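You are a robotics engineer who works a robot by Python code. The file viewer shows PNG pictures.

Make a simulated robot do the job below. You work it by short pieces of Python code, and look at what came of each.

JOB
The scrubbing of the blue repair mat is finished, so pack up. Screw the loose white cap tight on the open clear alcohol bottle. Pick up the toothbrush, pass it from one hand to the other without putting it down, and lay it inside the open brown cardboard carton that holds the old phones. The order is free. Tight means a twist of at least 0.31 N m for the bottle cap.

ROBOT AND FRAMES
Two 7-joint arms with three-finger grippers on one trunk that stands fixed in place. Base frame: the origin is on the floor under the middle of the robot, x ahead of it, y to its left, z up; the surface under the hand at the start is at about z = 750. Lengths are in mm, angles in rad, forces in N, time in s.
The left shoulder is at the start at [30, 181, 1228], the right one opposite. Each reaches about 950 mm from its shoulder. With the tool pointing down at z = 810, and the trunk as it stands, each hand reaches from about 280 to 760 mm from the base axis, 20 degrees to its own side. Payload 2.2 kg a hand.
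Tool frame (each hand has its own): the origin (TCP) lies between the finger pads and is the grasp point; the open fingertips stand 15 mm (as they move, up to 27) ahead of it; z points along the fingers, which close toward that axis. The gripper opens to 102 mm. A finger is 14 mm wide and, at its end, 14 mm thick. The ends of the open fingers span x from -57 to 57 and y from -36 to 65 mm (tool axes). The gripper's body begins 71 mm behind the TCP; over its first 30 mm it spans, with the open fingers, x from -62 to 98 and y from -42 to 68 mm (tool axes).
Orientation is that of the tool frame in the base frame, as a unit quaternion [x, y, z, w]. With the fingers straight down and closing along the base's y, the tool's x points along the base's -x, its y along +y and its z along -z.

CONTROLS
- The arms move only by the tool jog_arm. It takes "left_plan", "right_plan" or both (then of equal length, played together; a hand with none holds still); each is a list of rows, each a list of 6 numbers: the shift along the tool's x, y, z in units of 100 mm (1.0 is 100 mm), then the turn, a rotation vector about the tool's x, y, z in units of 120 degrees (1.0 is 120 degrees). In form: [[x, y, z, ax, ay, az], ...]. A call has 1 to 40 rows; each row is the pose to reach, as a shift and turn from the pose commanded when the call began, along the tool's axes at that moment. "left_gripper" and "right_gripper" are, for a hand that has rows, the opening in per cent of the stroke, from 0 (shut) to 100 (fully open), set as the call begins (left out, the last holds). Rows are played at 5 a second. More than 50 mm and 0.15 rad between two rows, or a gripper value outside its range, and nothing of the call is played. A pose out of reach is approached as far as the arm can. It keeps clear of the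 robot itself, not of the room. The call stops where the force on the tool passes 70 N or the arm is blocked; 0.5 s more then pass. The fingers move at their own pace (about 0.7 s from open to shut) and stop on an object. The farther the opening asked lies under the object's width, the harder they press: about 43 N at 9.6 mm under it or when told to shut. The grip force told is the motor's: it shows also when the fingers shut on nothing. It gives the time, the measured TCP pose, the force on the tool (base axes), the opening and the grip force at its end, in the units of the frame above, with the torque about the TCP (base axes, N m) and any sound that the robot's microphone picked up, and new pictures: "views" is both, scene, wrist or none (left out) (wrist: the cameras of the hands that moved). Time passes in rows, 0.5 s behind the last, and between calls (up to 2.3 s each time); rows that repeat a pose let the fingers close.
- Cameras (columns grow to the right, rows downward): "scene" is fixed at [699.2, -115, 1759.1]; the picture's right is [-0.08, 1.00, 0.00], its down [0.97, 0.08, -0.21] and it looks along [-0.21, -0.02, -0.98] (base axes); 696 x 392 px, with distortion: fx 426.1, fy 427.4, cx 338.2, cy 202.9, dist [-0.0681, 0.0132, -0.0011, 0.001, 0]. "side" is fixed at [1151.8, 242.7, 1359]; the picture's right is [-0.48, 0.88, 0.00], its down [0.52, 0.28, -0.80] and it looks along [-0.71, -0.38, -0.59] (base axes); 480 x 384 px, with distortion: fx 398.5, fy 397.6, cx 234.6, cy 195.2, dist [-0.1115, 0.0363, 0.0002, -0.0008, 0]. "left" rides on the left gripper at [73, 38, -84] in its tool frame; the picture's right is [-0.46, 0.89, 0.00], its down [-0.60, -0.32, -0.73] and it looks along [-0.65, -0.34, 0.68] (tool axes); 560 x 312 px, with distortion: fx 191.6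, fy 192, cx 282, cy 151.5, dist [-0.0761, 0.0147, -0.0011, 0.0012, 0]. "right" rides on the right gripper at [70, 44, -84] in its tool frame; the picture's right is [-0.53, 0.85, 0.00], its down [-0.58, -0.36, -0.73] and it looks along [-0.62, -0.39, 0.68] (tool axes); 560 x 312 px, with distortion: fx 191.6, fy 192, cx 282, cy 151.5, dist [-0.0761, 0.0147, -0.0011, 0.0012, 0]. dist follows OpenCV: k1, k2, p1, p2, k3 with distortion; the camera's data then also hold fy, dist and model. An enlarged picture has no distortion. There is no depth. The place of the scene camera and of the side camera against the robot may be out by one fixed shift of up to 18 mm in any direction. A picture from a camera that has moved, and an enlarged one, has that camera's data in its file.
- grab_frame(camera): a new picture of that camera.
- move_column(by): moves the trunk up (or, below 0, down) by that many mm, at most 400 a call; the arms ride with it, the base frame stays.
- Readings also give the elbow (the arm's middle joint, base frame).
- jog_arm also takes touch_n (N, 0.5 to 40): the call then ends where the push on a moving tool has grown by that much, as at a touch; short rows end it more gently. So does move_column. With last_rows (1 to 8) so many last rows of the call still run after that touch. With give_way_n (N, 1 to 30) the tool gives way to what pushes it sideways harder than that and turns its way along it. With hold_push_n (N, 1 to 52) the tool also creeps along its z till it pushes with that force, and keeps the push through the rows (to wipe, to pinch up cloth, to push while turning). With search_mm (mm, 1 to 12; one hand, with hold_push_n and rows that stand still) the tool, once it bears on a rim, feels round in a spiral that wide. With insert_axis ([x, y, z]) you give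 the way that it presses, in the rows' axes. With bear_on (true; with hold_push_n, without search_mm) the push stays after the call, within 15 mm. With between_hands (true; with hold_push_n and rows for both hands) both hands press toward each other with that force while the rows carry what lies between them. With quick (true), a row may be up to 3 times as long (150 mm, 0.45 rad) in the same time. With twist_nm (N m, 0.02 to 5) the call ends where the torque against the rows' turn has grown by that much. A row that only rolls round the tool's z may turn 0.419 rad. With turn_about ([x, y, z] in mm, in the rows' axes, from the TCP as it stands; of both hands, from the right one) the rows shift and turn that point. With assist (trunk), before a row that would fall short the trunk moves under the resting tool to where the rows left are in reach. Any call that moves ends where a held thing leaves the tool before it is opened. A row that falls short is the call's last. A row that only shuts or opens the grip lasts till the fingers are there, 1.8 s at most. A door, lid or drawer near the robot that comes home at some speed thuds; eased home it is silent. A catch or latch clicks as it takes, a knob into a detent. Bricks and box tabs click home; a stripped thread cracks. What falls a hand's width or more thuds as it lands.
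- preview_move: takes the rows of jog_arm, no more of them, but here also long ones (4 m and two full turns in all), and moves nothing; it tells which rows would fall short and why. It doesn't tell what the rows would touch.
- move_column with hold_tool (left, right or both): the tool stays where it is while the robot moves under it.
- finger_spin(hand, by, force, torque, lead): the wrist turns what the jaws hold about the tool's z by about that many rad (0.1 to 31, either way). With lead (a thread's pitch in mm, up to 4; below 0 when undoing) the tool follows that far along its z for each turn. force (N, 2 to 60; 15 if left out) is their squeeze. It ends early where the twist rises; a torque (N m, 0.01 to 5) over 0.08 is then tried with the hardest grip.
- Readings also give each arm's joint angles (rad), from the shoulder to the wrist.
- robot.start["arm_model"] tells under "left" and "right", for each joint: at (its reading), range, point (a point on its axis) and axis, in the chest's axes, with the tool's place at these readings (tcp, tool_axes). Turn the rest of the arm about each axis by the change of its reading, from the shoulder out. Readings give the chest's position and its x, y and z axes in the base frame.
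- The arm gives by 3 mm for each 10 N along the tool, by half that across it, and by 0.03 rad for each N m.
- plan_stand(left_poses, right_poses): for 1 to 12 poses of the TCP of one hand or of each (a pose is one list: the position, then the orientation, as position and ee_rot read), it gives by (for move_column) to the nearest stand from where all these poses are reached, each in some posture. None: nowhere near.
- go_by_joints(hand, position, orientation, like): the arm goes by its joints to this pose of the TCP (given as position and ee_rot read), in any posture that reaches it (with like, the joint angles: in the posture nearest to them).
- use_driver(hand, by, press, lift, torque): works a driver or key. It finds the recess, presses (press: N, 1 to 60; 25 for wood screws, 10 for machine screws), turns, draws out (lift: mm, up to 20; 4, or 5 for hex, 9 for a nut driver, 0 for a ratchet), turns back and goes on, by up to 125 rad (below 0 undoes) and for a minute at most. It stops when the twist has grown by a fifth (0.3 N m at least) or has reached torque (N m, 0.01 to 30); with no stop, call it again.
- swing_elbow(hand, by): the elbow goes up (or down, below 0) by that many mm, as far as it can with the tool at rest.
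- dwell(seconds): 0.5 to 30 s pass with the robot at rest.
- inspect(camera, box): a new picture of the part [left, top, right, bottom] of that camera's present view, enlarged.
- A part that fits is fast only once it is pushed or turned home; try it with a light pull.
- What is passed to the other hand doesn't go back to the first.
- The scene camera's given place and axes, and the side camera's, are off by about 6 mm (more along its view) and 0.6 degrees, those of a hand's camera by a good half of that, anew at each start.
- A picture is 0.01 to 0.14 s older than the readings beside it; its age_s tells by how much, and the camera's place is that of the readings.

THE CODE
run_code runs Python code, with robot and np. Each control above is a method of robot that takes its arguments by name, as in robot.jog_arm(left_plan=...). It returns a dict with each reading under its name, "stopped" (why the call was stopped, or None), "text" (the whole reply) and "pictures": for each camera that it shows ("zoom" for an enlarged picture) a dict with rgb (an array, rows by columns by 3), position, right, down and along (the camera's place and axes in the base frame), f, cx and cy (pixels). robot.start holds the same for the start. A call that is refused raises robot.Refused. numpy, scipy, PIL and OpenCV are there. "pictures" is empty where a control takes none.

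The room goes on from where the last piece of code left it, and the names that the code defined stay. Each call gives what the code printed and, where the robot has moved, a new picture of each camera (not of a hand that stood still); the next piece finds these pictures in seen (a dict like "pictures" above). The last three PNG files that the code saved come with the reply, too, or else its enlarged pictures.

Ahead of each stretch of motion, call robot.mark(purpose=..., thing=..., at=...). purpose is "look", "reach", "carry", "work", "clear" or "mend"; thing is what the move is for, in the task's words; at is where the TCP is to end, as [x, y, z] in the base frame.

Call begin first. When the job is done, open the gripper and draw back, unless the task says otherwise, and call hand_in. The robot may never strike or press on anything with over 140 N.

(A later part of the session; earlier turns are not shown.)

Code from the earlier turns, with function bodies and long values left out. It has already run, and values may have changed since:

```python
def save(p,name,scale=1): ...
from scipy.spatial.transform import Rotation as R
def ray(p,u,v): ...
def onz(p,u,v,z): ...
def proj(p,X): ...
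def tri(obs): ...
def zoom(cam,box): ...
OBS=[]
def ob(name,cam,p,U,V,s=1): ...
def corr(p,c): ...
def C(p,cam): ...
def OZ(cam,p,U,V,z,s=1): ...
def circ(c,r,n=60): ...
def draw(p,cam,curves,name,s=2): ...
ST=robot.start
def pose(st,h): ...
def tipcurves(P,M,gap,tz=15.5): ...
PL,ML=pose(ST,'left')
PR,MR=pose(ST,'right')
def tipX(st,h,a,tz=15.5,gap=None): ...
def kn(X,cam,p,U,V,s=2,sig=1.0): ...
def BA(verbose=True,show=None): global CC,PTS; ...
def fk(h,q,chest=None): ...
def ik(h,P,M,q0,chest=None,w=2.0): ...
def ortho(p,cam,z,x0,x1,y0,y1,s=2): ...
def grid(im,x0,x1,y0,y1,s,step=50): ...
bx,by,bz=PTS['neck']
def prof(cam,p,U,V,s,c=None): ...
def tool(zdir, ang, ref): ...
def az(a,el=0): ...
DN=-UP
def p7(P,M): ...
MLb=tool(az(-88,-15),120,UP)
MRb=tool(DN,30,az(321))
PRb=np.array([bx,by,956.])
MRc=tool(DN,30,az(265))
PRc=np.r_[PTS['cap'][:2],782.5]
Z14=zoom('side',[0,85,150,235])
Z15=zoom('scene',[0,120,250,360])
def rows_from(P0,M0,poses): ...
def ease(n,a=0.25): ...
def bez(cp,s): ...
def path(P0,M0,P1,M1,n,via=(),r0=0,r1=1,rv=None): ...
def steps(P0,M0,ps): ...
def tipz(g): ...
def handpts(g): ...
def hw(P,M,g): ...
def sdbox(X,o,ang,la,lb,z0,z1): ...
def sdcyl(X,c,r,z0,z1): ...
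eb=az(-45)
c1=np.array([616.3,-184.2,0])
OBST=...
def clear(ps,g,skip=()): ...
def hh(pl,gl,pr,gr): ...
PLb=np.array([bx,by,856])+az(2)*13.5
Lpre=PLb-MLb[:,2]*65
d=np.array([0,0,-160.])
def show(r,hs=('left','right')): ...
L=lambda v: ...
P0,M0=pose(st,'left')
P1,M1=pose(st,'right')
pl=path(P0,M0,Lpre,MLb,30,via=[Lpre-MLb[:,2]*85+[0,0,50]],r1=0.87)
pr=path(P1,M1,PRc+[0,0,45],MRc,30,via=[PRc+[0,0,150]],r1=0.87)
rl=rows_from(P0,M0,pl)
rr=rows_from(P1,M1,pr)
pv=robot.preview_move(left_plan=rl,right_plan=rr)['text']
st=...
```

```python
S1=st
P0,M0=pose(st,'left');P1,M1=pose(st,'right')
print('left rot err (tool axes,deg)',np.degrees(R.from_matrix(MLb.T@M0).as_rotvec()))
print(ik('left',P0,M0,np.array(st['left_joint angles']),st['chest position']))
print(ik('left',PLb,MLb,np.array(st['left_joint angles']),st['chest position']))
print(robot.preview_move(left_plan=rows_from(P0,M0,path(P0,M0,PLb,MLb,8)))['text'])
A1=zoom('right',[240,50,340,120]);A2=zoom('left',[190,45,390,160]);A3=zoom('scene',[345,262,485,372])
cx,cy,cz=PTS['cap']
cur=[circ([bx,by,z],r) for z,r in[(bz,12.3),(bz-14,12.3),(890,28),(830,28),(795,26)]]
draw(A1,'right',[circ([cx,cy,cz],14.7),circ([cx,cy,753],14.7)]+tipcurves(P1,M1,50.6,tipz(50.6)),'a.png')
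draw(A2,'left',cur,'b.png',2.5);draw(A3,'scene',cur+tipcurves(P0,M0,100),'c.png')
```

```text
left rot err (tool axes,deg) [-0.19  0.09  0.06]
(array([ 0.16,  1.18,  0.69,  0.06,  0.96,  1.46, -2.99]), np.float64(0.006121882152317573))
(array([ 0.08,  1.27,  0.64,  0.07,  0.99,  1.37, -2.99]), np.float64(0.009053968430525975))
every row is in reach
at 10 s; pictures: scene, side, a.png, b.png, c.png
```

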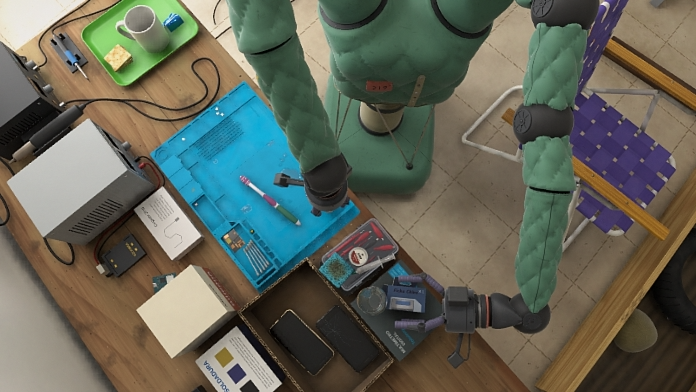

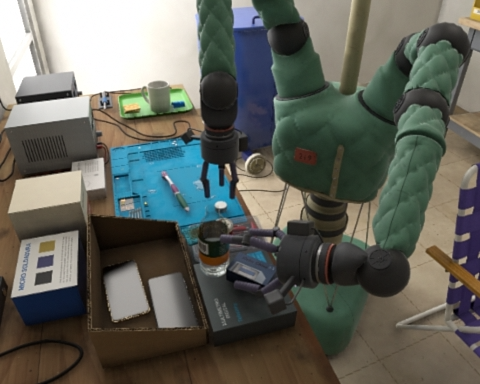

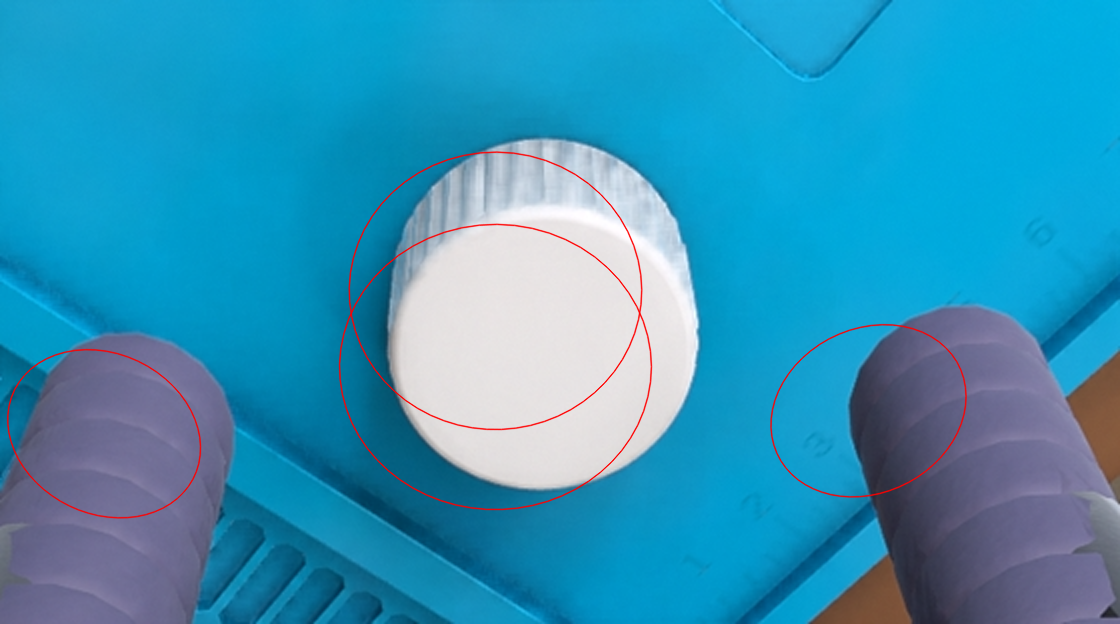

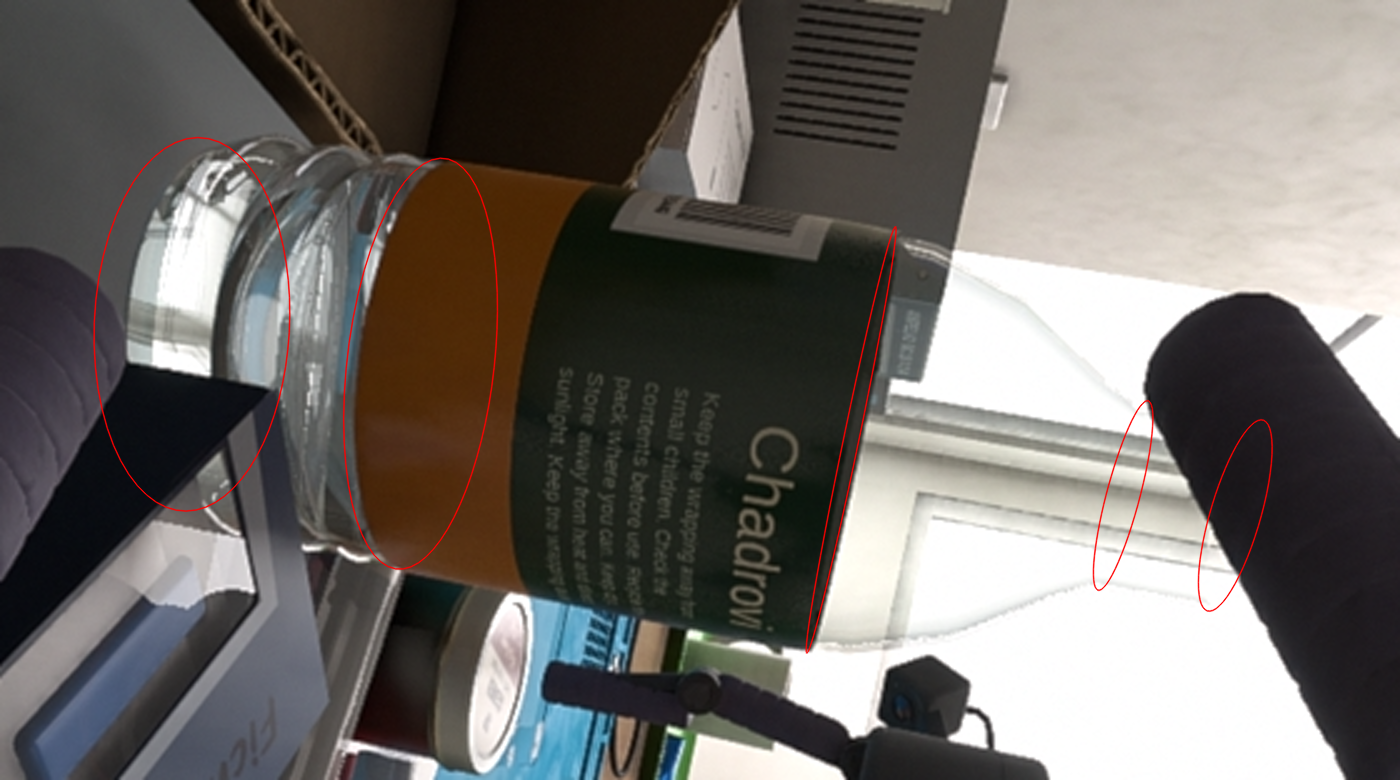

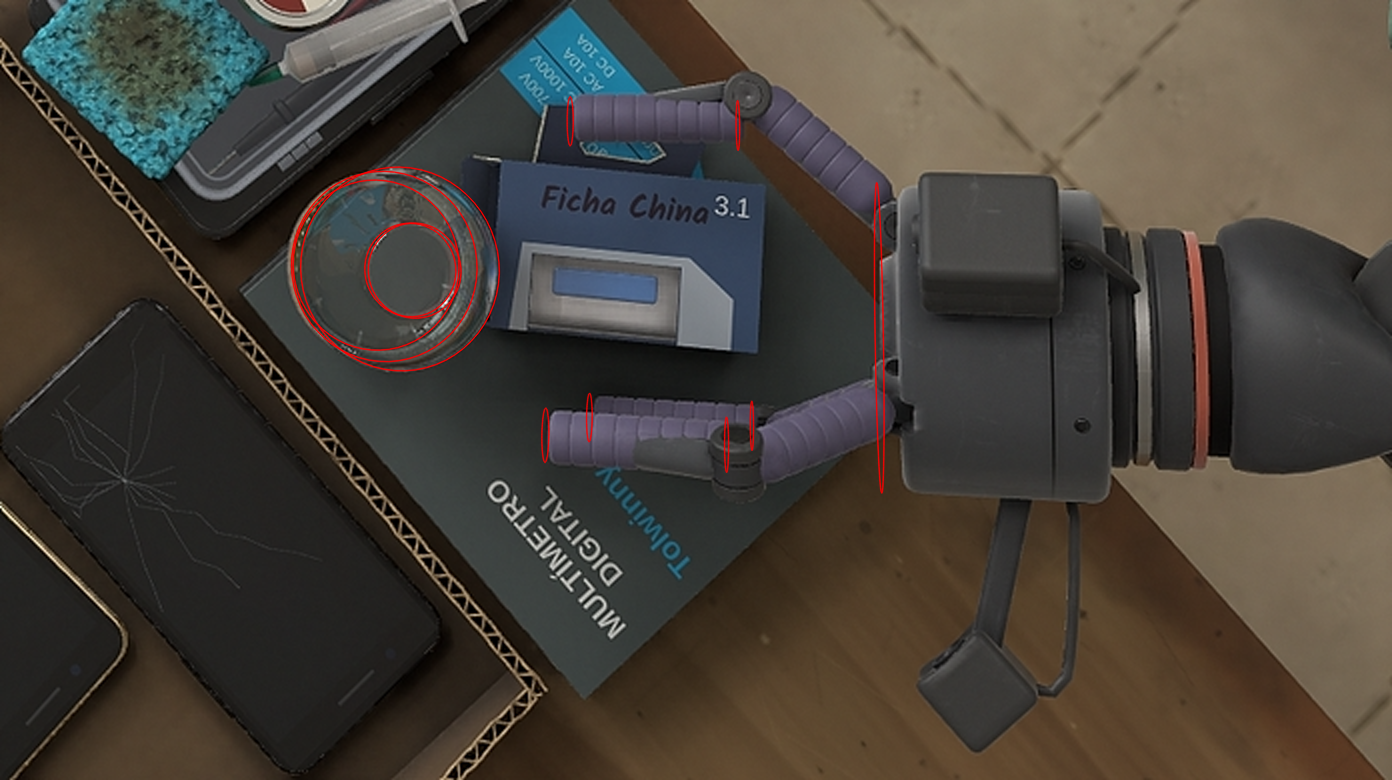

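```python
A4=zoom('side',[185,150,255,220]);A5=zoom('left',[255,125,345,200]);A6=zoom('right',[190,60,400,215])
cu=[circ([cx,cy,cz],14.7),circ([cx,cy,753],14.7)]+tipcurves(P1,M1,50.6,tipz(50.6))
print(tipz(50.6))
draw(A4,'side',cu,'a.png');draw(A5,'left',cu,'b.png');draw(A6,None,cu,'c.png',2.5)
```

```text
26.74977308713606
at 10 s; pictures: a.png, b.png, c.png
```

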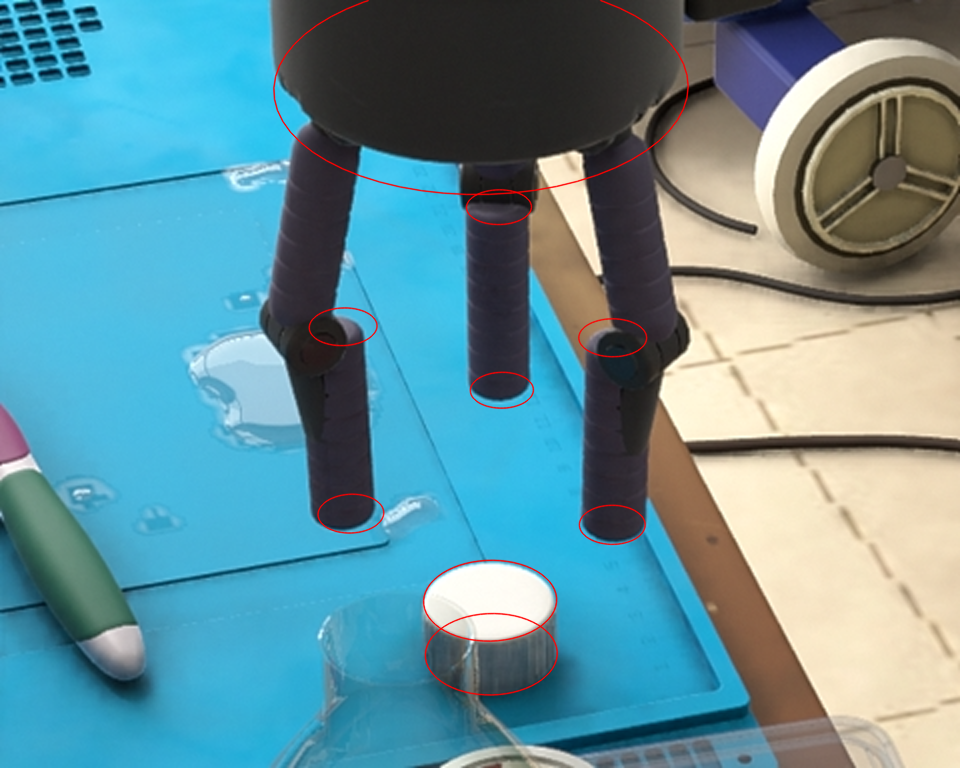

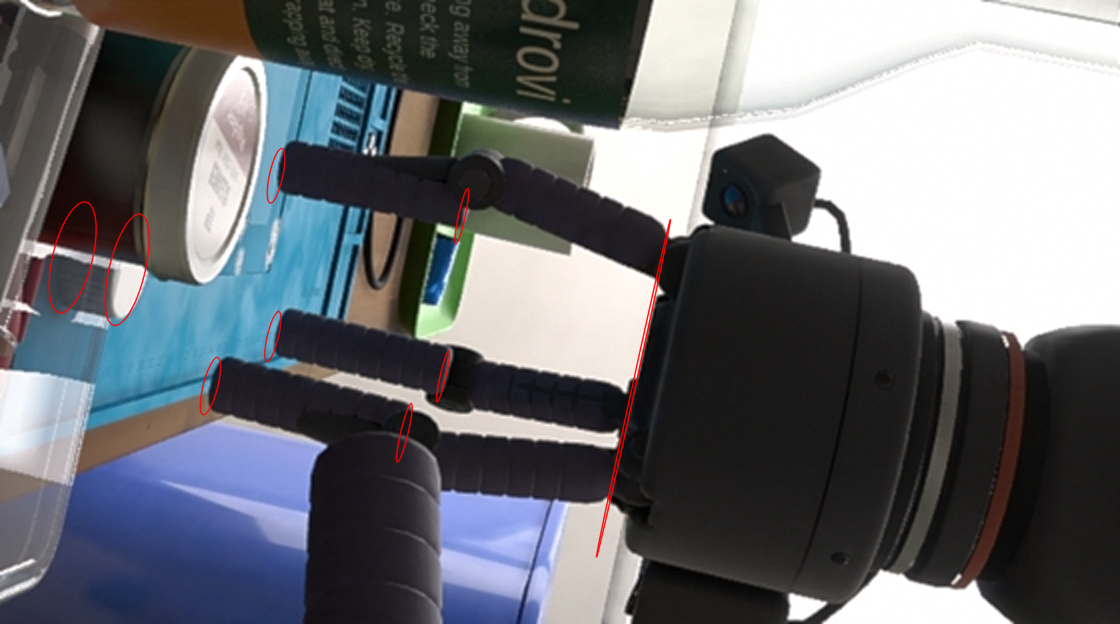

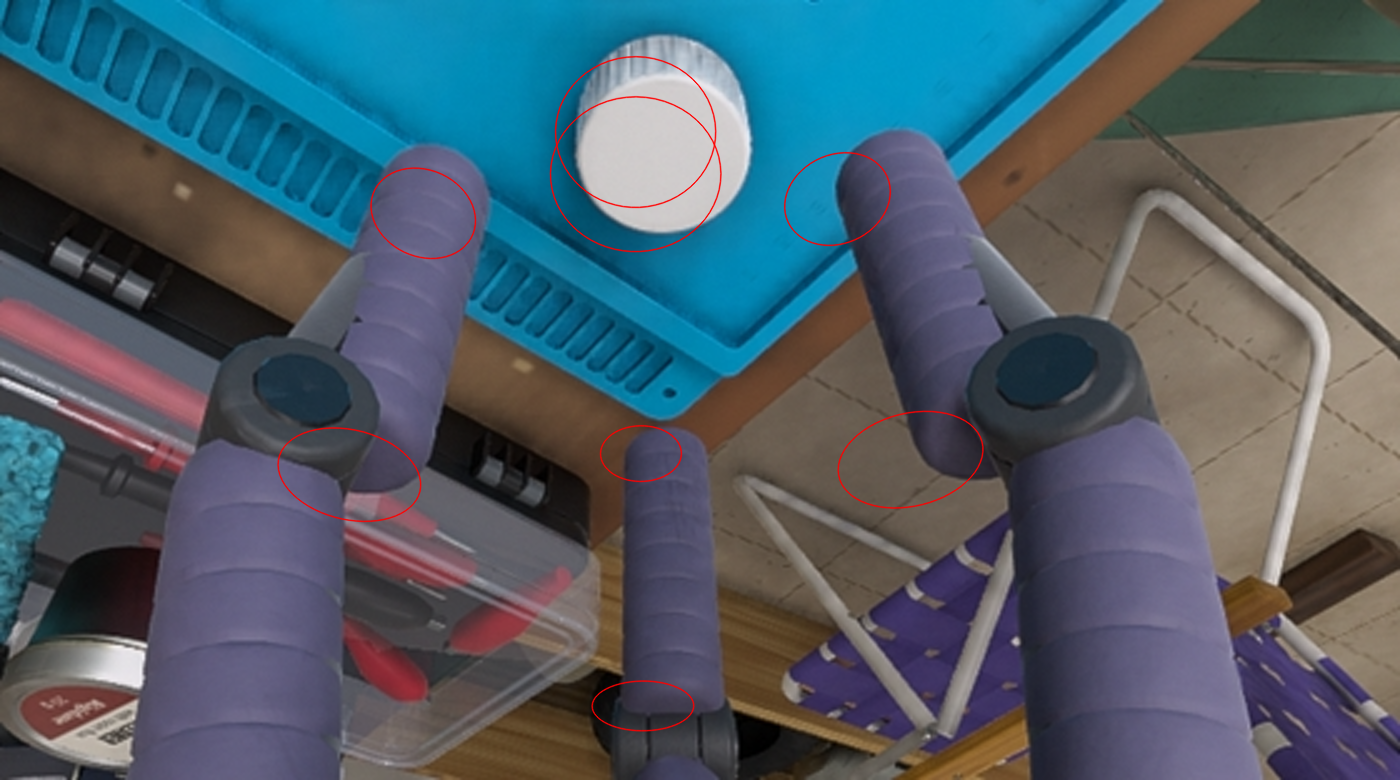

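```python
g=robot.grab_frame(camera='left');print(g['text'],list(g.keys()))
for h,p in(('left',A5),('right',A6)):
    P,M=pose(ST,h); loc=M.T@(ST['pictures'][h]['position']-P); P,M=pose(st,h); print(h,loc,p['position']-M@loc-P)
for a,uv in {330:(137,417),90:(948,392)}.items(): kn(tipX(S1,'right',a,25.7,53),'right',A1,*uv,sig=.5)
kn(tipX(S1,'right',210,25.7,53),'right',A6,667,456,2.5,.5)
ob('cap','right',A1,543,347,2)
ob('sq2','right',A1,812,82,2)
for a in(90,210,330):
    X=tipX(S1,'right',a,25.7,53)
    for cam,p,c in(('side',A4,[(343,511),(614,523),(500,384)]),('left',A5,[(284,168),(281,333),(219,384)])):
        uv=(proj(C(p,cam),X)[0]+.5)*2-.5; b=min(c,key=lambda q:np.linalg.norm(uv-q)); kn(X,cam,p,*b)
for a in(90,210):
    X=tipX(S1,'left',a,15.5); uv=(proj(C(A3,'scene'),X)[0]+.5)*2-.5; kn(X,'scene',A3,*min([(572,119),(549,437)],key=lambda q:np.linalg.norm(uv-q)))
BA(show=['cap','neck','head','tail','green0','sq2','sq3','c1','c3','fBR','m3','crack'])
```

```text
taken ['stopped', 'text', 'taken', 'pictures']
left [ 73.97  37.87 -84.28] [ 0.2  -0.38  2.06]
right [ 69.18  43.84 -84.16] [-0.1  -2.65 -0.18]
scene [-0.09  0.1   0.76] [ 3.5 -0.9  9.5 -5.4  2.9 -7. ]
side [ 0.48  0.22 -0.15] [-2.6 -0.8  1.1 -5.4  2.9 -7. ]
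left [ 0.07 -0.11  0.12] [1.  0.2 0.7 0.  0.  0. ]
right [ 0.23  0.18 -0.06] [-4.7  1.6  4.7  0.   0.   0. ]
c1 [ 615.2 -185.1  792.9] [0.5 0.6 0.8] [0.3, 0.4, 0.3]
c3 [ 738.8 -313.3  851.1] [0.7 1.  1.3] [0.7, 0.7]
cap [ 487.1 -148.4  766.8] [0.4 0.5 0.7] [1.3, 0.6, 0.3, 0.6]
crack [ 769.1 -114.5  762.1] [0.6 0.6 1.1] [0.4, 0.4, 0.2]
fBR [714.1  73.4 825. ] [0.6 0.5 1.1] [0.5, 0.1, 0.3]
green0 [ 497.1 -266.9  767.9] [0.8 0.8 1.1] [1.3, 0.1, 0.8]
head [ 430.4 -362.6  764.9] [0.9 1.  1.3] [0.6, 1.0, 0.7]
m3 [706.8 -82.2 792.7] [0.7 0.7 1.3] [0.5, 0.4]
neck [696.1 -40.7 939.3] [0.7 0.6 1. ] [0.1, 0.1]
sq2 [ 465.5 -180.6  763.5] [0.7 1.8 2.5] [7.6, 7.2, 0.2, 11.5]
sq3 [ 530.8 -258.3  752.1] [0.7 0.8 1.1] [0.3, 0.2, 0.3]
tail [ 537.8 -209.7  758.5] [0.7 0.7 1.1] [1.0, 0.4, 0.6]
known [0.6, 1.0, 0.9, 0.8, 0.8, 1.1, 1.3, 1.2, 0.6, 0.6, 0.3, 0.1, 0.5, 0.2, 0.7, 0.2, 0.1, 0.6, 0.9]
at 10 s; pictures: none, as the robot has not moved
```

```python
OBS[:]=[o for o in OBS if not(o[0]=='sq2' and o[1]=='right')]
BA(show=['cap','neck','sq2','sq3','fBR','m3'])
bx,by,bz=PTS['neck'];cx,cy,cz=PTS['cap']
PLb=np.array([bx,by,855.5])+az(2)*13.7
PRc=np.array([cx+.3,cy+.3,781.5])
P0,M0=pose(st,'left');P1,M1=pose(st,'right')
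pl=path(P0,M0,PLb,MLb,9);pr=path(P1,M1,PRc,MRc,9)
robot.mark(purpose='reach',thing='white cap and alcohol bottle',at=L(PRc))
st=robot.jog_arm(left_plan=rows_from(P0,M0,pl),right_plan=rows_from(P1,M1,pr),left_gripper=93,touch_n=5);show(st)
print(PLb,PRc)
P0,M0=pose(st,'left');P1,M1=pose(st,'right')
print(np.degrees(R.from_matrix(MLb.T@M0).as_rotvec()),np.degrees(R.from_matrix(MRc.T@M1).as_rotvec()))
B1=zoom('scene',[335,262,435,345]);B2=zoom('right',[220,95,360,195]);B3=zoom('left',[150,55,430,215])
save(B1,'a.png',1.5);save(B2,'b.png',2);save(B3,'c.png',2)
```

```text
scene [-0.09  0.01  0.71] [ 3.6 -0.3 10.  -5.6  3.6 -6.1]
side [ 0.37  0.1  -0.08] [-2.2 -1.4  1.8 -5.6  3.6 -6.1]
left [-0.   -0.09  0.09] [ 0.8 -0.3  0.8  0.   0.   0. ]
right [ 0.17  0.21 -0.09] [-4.6  1.6  5.4  0.   0.   0. ]
cap [ 487.4 -148.5  766.9] [0.4 0.4 0.7] [0.9, 0.4, 0.3, 0.1]
fBR [714.3  73.  824.7] [0.6 0.5 1.1] [0.5, 0.1, 0.4]
m3 [707.2 -82.6 792.5] [0.7 0.7 1.3] [0.4, 0.4]
neck [696.3 -40.9 939.3] [0.7 0.6 1. ] [0.2, 0.2]
sq2 [ 462.9 -189.9  751.6] [0.8 0.8 1.2] [0.5, 0.3, 0.3]
sq3 [ 531.2 -259.2  751.4] [0.7 0.8 1.1] [0.3, 0.2, 0.3]
known [0.7, 0.8, 0.7, 0.6, 1.0, 0.8, 1.3, 1.2, 0.2, 0.4, 0.3, 0.8, 0.4, 0.9, 0.7, 0.8, 0.0, 0.6, 0.7]
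t 14.4 stopped: stopped in row 9 (right hand): the force on the tool changed by as much as was asked; the commanded pose now lies on the row's line, as far along as the tool got
left_position: [709.9, -39.8, 856.1]
left_ee_rot: [0.762, 0.219, -0.146, 0.592]
left_ft_force: [-0.1, -0.3, 0.1]
left_wrist_torque: [0.03, -0.01, 0.01]
left_finger_gap: 92.7
left_finger_force: 0.0
left_joint angles: [0.075, 1.215, 0.691, 0.094, 0.998, 1.353, -3.016]
left_elbow: [367.2, 194.3, 1028.2]
right_position: [487.8, -148.8, 782.9]
right_ee_rot: [0.845, -0.535, 0.0, -0.001]
right_ft_force: [0.5, 0.4, 2.5]
right_wrist_torque: [0.06, -0.05, -0.01]
right_finger_gap: 51.3
right_finger_force: 0.9
right_joint angles: [-0.024, 0.529, 0.45, 1.719, -0.695, 0.559, -1.374]
right_elbow: [302.8, -251.3, 1291.7]
left joints allow a turn about the tool's z of: [0.0, -6.109]
right joints allow a turn about the tool's z of: [4.538, -1.571]
trunk travel left (down, up): [-153.0, 387.0]
chest position: [4.1, -0.3, 1067.7]
stopped in row 9 (right hand): the force on the tool changed by as much as was asked; the commanded pose now lies on the row's line, as far along as the tool got
[709.97 -40.4  855.5 ] [ 487.66 -148.24  781.5 ]
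[-0.19  0.09  0.06] [ 0.1  -0.06 -0.32]
at 14 s; pictures: scene, right, left, side, a.png, b.png, c.png
```

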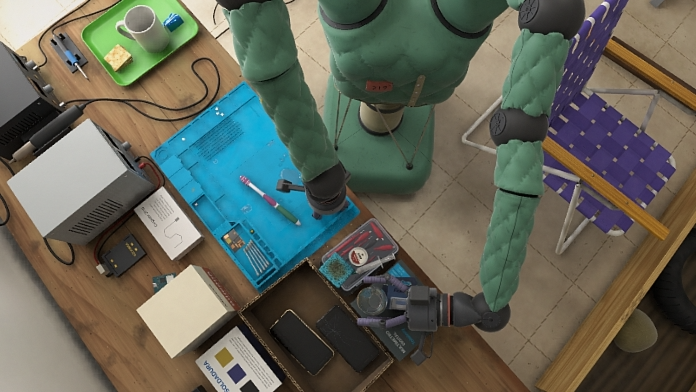

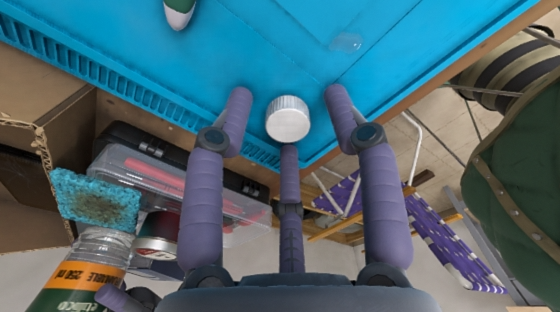

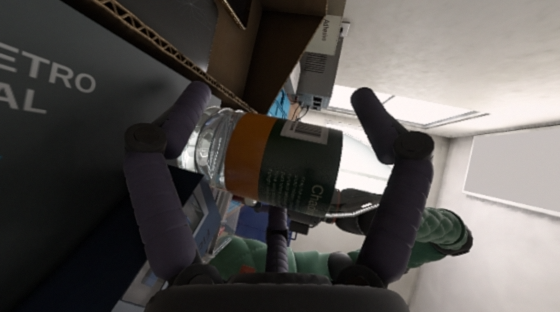

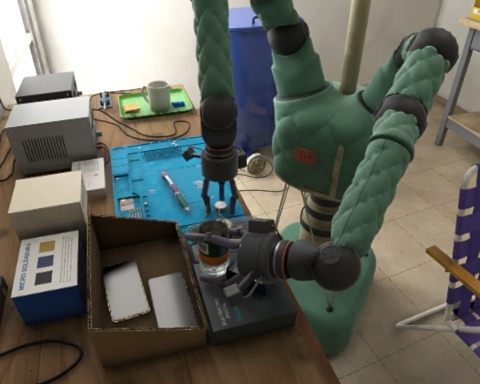

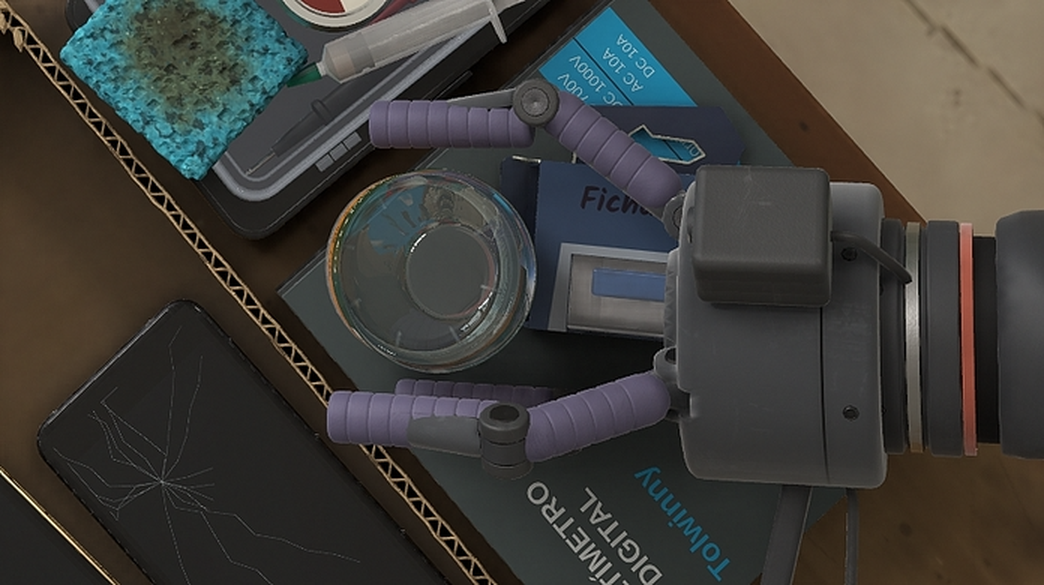

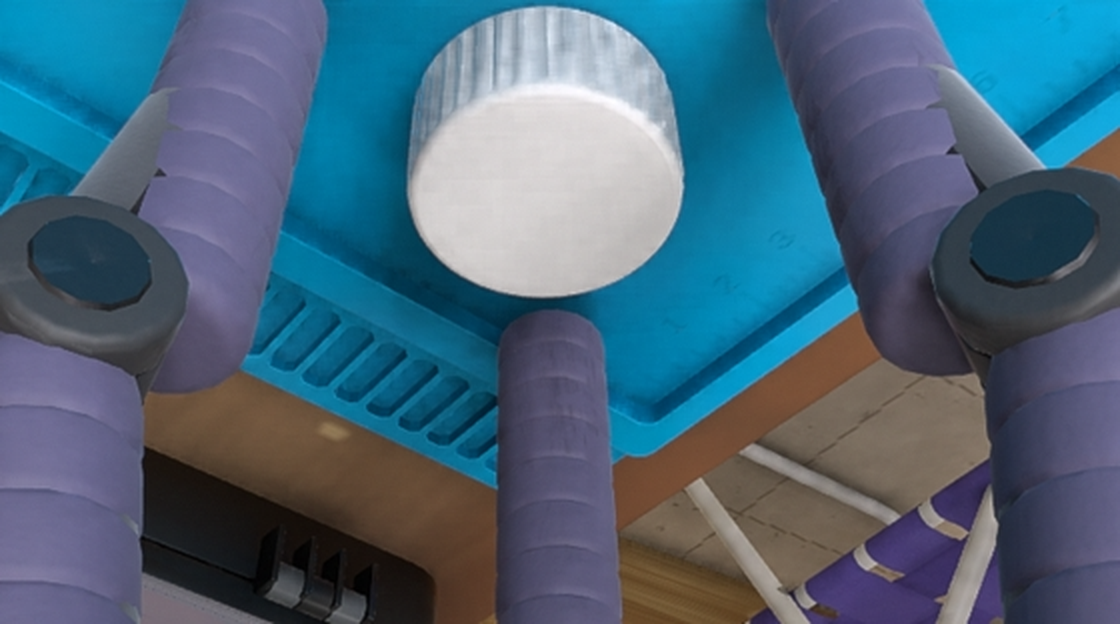

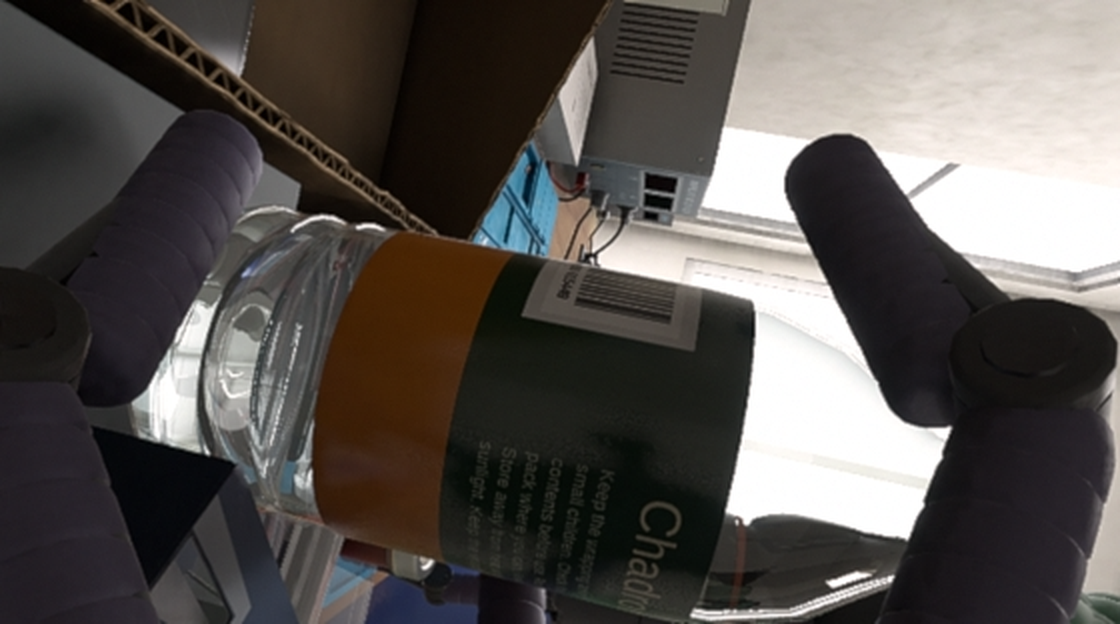

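```python
S2=st
B4=zoom('side',[190,175,254,235]);B5=zoom('right',[215,75,360,165])
cu=[circ([cx,cy,cz],14.7),circ([cx,cy,752],14.7)]+tipcurves(P1,M1,53,25.7)
draw(B4,'side',cu,'a.png');draw(B5,'right',cu,'b.png');save(B4,'c.png',2)
```

```text
at 14 s; pictures: a.png, b.png, c.png
```

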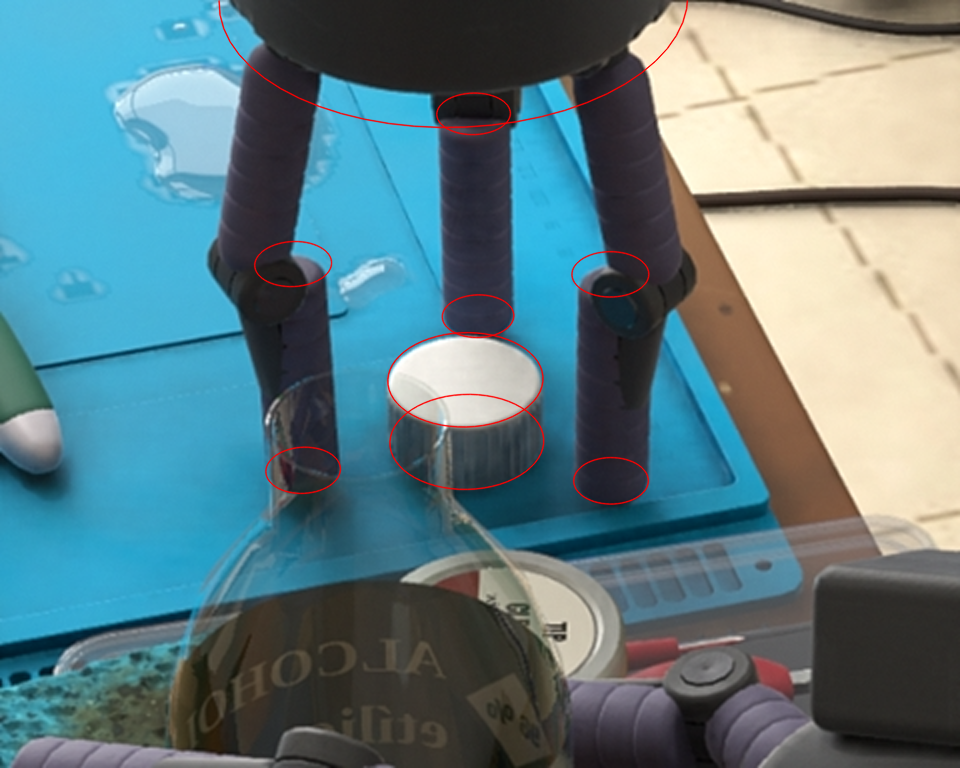

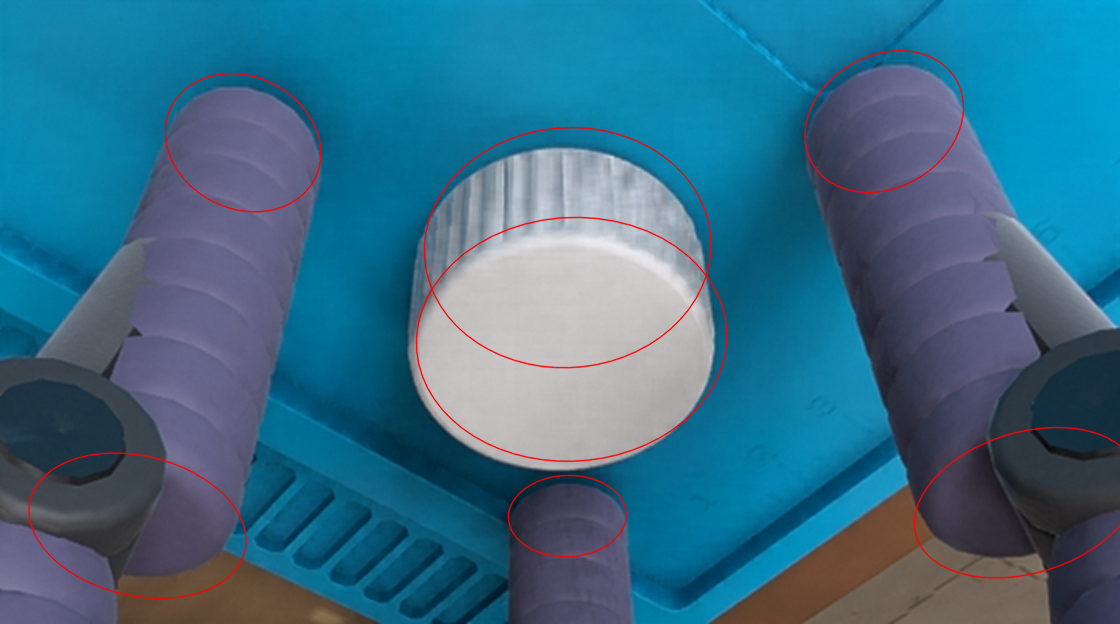

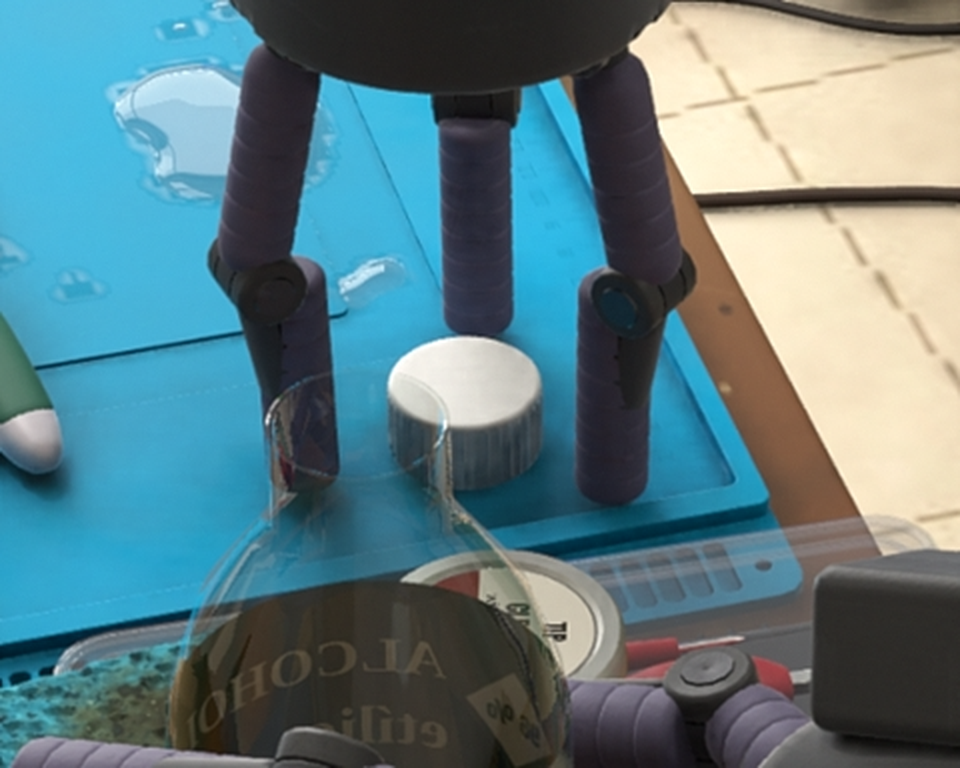

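```python
P0,M0=pose(st,'left');P1,M1=pose(st,'right')
PLg=np.array([bx,by,852.5])+az(2)*11.7
robot.mark(purpose='reach',thing='white cap and alcohol bottle',at=L(PLg))
st=robot.jog_arm(left_plan=rows_from(P0,M0,path(P0,M0,PLg,M0,3)),right_plan=[[0,0,-0.003,0,0,0]]*3,left_gripper=86,right_gripper=24,touch_n=6);show(st)
if st['stopped'] is None and abs(st['left_ft_force'][2])<3:
    robot.mark(purpose='reach',thing='alcohol bottle',at=L(PLg))
    st=robot.jog_arm(left_plan=[[0]*6]*2,left_gripper=74);show(st)
cur=[circ([bx,by,z],r) for z,r in[(bz,12.3),(bz-14,12.3),(890,28),(830,28),(797,26)]]
B6=zoom('scene',[345,270,410,330]);B7=zoom('side',[183,195,250,285]);B8=zoom('left',[150,55,430,245])
draw(B6,'scene',cur,'a.png',1.5);draw(B7,'side',cur,'b.png');draw(B8,'left',cur,'c.png')
```

```text
t 15.4 stopped: None
left_position: [707.5, -40.7, 854.0]
left_ee_rot: [0.762, 0.219, -0.146, 0.592]
left_ft_force: [-0.4, -0.6, 0.3]
left_wrist_torque: [-0.01, 0.01, 0.0]
left_finger_gap: 86.0
left_finger_force: 0.0
left_joint angles: [0.077, 1.21, 0.703, 0.096, 1.0, 1.351, -3.025]
left_elbow: [367.2, 196.2, 1028.4]
right_position: [487.7, -149.1, 783.3]
right_ee_rot: [0.845, -0.535, 0.0, -0.001]
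right_ft_force: [0.3, 0.5, -0.5]
right_wrist_torque: [-0.01, 0.01, 0.01]
right_finger_gap: 26.6
right_finger_force: 18.4
right_joint angles: [-0.024, 0.527, 0.45, 1.719, -0.693, 0.559, -1.375]
right_elbow: [298.4, -255.7, 1293.4]
left joints allow a turn about the tool's z of: [0.0, -6.109]
right joints allow a turn about the tool's z of: [4.538, -1.571]
trunk travel left (down, up): [-153.0, 387.0]
chest position: [4.2, -0.4, 1067.7]
t 16.4 stopped: None
left_position: [707.3, -40.6, 853.9]
left_ee_rot: [0.761, 0.217, -0.149, 0.592]
left_ft_force: [-0.5, -0.4, 0.9]
left_mean force: [-0.2, -0.09, -0.18]
left_wrist_torque: [-0.04, 0.11, 0.01]
left_finger_gap: 73.4
left_finger_force: 1.2
left_joint angles: [0.077, 1.225, 0.684, 0.096, 0.995, 1.361, -3.018]
left_elbow: [366.1, 192.9, 1025.9]
right_position: [487.7, -149.1, 783.4]
right_ee_rot: [0.845, -0.535, 0.0, -0.001]
right_ft_force: [0.7, -0.2, -0.3]
right_mean force: [-0.11, -0.01, 0.1]
right_wrist_torque: [-0.02, 0.01, 0.0]
right_finger_gap: 26.6
right_finger_force: 18.9
right_joint angles: [-0.024, 0.529, 0.45, 1.719, -0.693, 0.559, -1.375]
right_elbow: [298.4, -255.7, 1293.4]
left joints allow a turn about the tool's z of: [0.0, -6.109]
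trunk travel left (down, up): [-153.0, 387.0]
chest position: [4.1, -0.5, 1067.8]
at 16 s; pictures: scene, right, left, side, a.png, b.png, c.png
```

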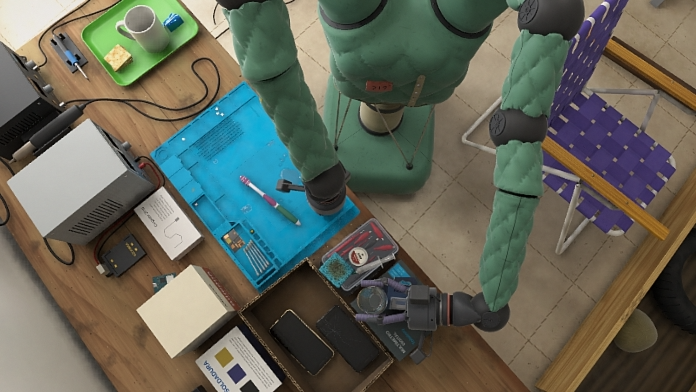

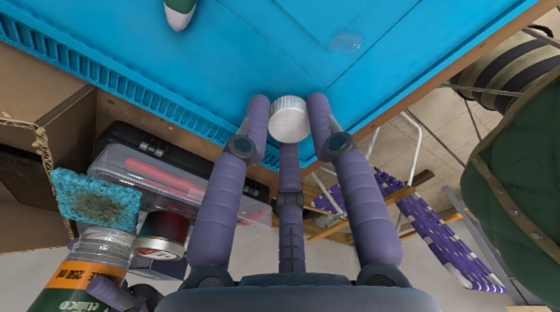

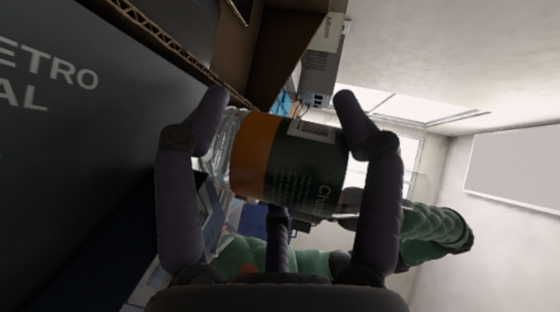

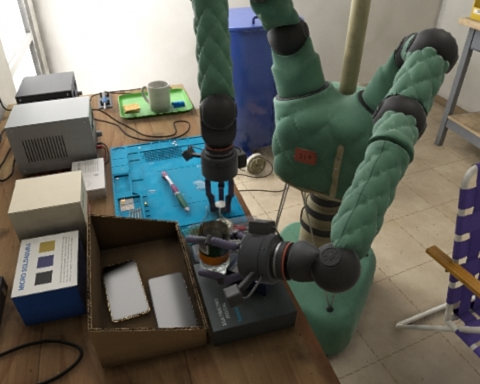

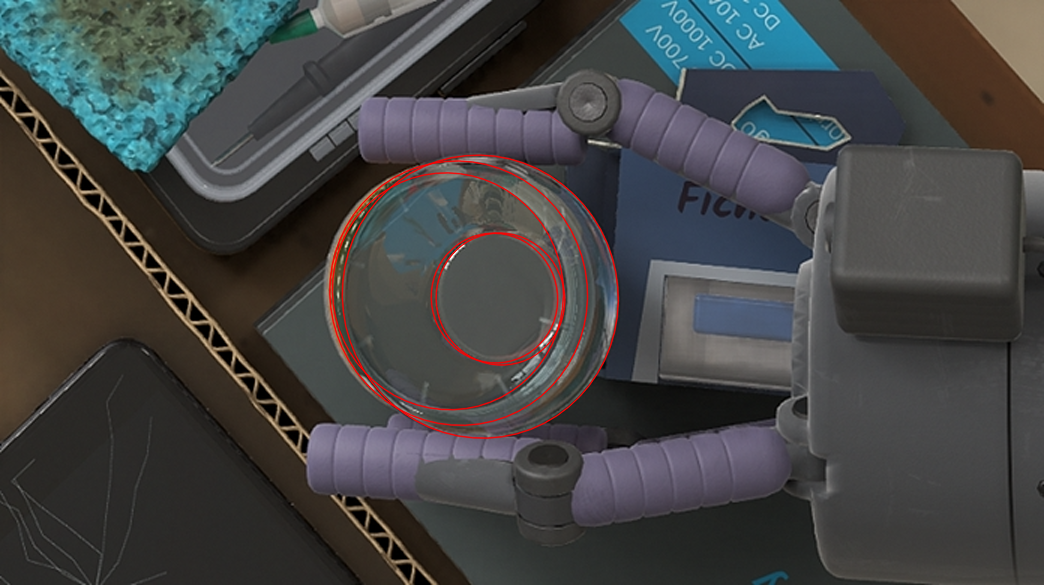

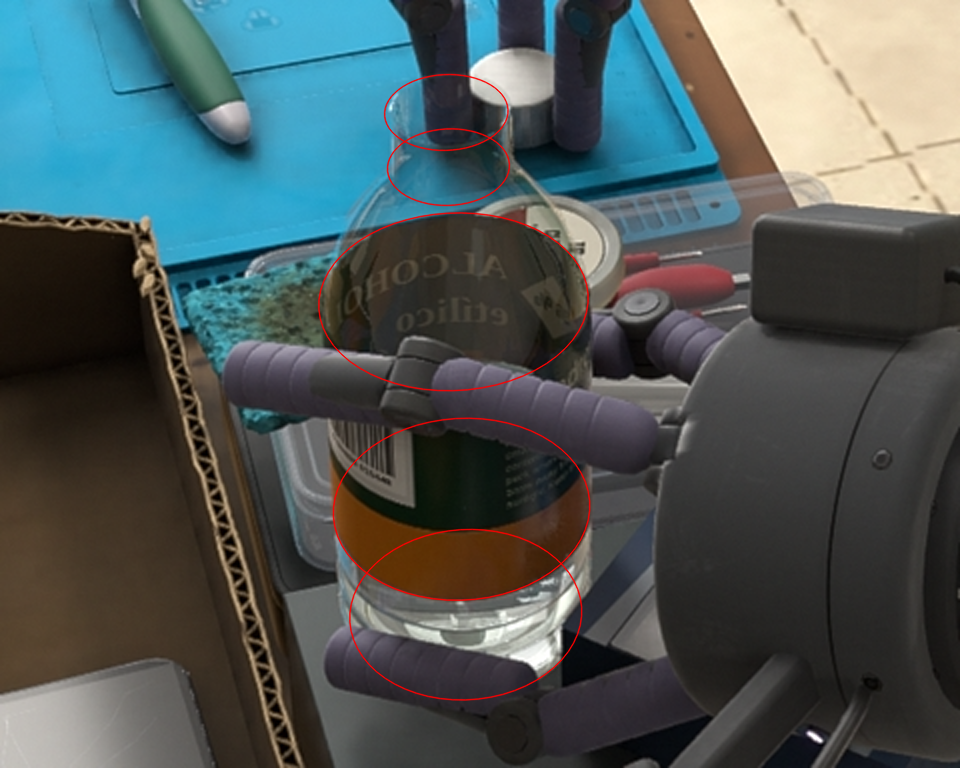

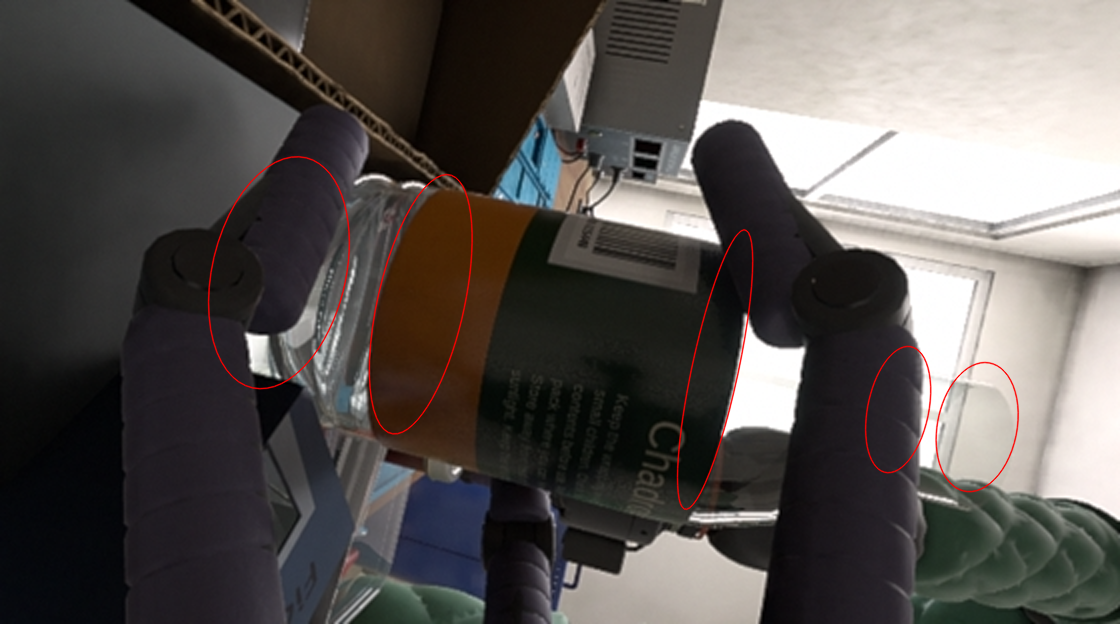

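```python
P0,M0=pose(st,'left');P1,M1=pose(st,'right')
T=np.array([bx,by,978.])
pr=path(P1,M1,T,MRb,22,via=[P1+[0,0,170],T+[-110,-55,60],T+[0,0,45]],r0=0.15,r1=0.9)
print(steps(P1,M1,pr),clear(pr[3:],30),hh([(P0,M0)]*22,73,pr,30))
rr=rows_from(P1,M1,pr);pv=robot.preview_move(right_plan=rr)['text'];print(pv)
if 'every row' in pv:
    robot.mark(purpose='carry',thing='white cap',at=L(T))
    st=robot.jog_arm(left_plan=[[0]*6]*len(rr),right_plan=rr,left_gripper=63);show(st)
    P1,M1=pose(st,'right');print(T,np.degrees(R.from_matrix(MRb.T@M1).as_rotvec()))
    D1=zoom('side',[180,185,250,265]);D2=zoom('right',[225,65,350,155]);D3=zoom('left',[370,150,520,290])
    save(D1,'a.png',2);save(D2,'b.png',2);save(D3,'c.png',2)
```

```text
(np.float64(32.0), 0.076) {'bottle': (7.1, 18)} (37.5, 21)
every row is in reach
t 21.1 stopped: None
left_position: [707.6, -40.2, 852.3]
left_ee_rot: [0.762, 0.217, -0.151, 0.591]
left_ft_force: [-1.3, -0.1, -0.1]
left_wrist_torque: [-0.02, 0.0, 0.01]
left_finger_gap: 71.5
left_finger_force: 37.0
left_joint angles: [0.077, 1.225, 0.682, 0.096, 0.995, 1.361, -3.016]
left_elbow: [366.1, 192.9, 1025.9]
right_position: [696.8, -39.4, 977.0]
right_ee_rot: [0.997, -0.081, 0.002, 0.001]
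right_ft_force: [-0.2, -0.4, -0.3]
right_wrist_torque: [0.02, 0.02, 0.01]
right_finger_gap: 26.6
right_finger_force: 18.8
right_joint angles: [-0.267, 1.063, -0.021, 0.834, -0.349, 1.368, -2.625]
right_elbow: [361.5, -148.8, 1244.2]
left joints allow a turn about the tool's z of: [0.0, -6.109]
right joints allow a turn about the tool's z of: [5.585, -0.349]
trunk travel left (down, up): [-153.0, 387.0]
chest position: [4.3, 0.2, 1066.9]
[696.28 -40.88 978.  ] [-0.1   0.24  0.29]
at 21 s; pictures: scene, right, side, a.png, b.png, c.png
```

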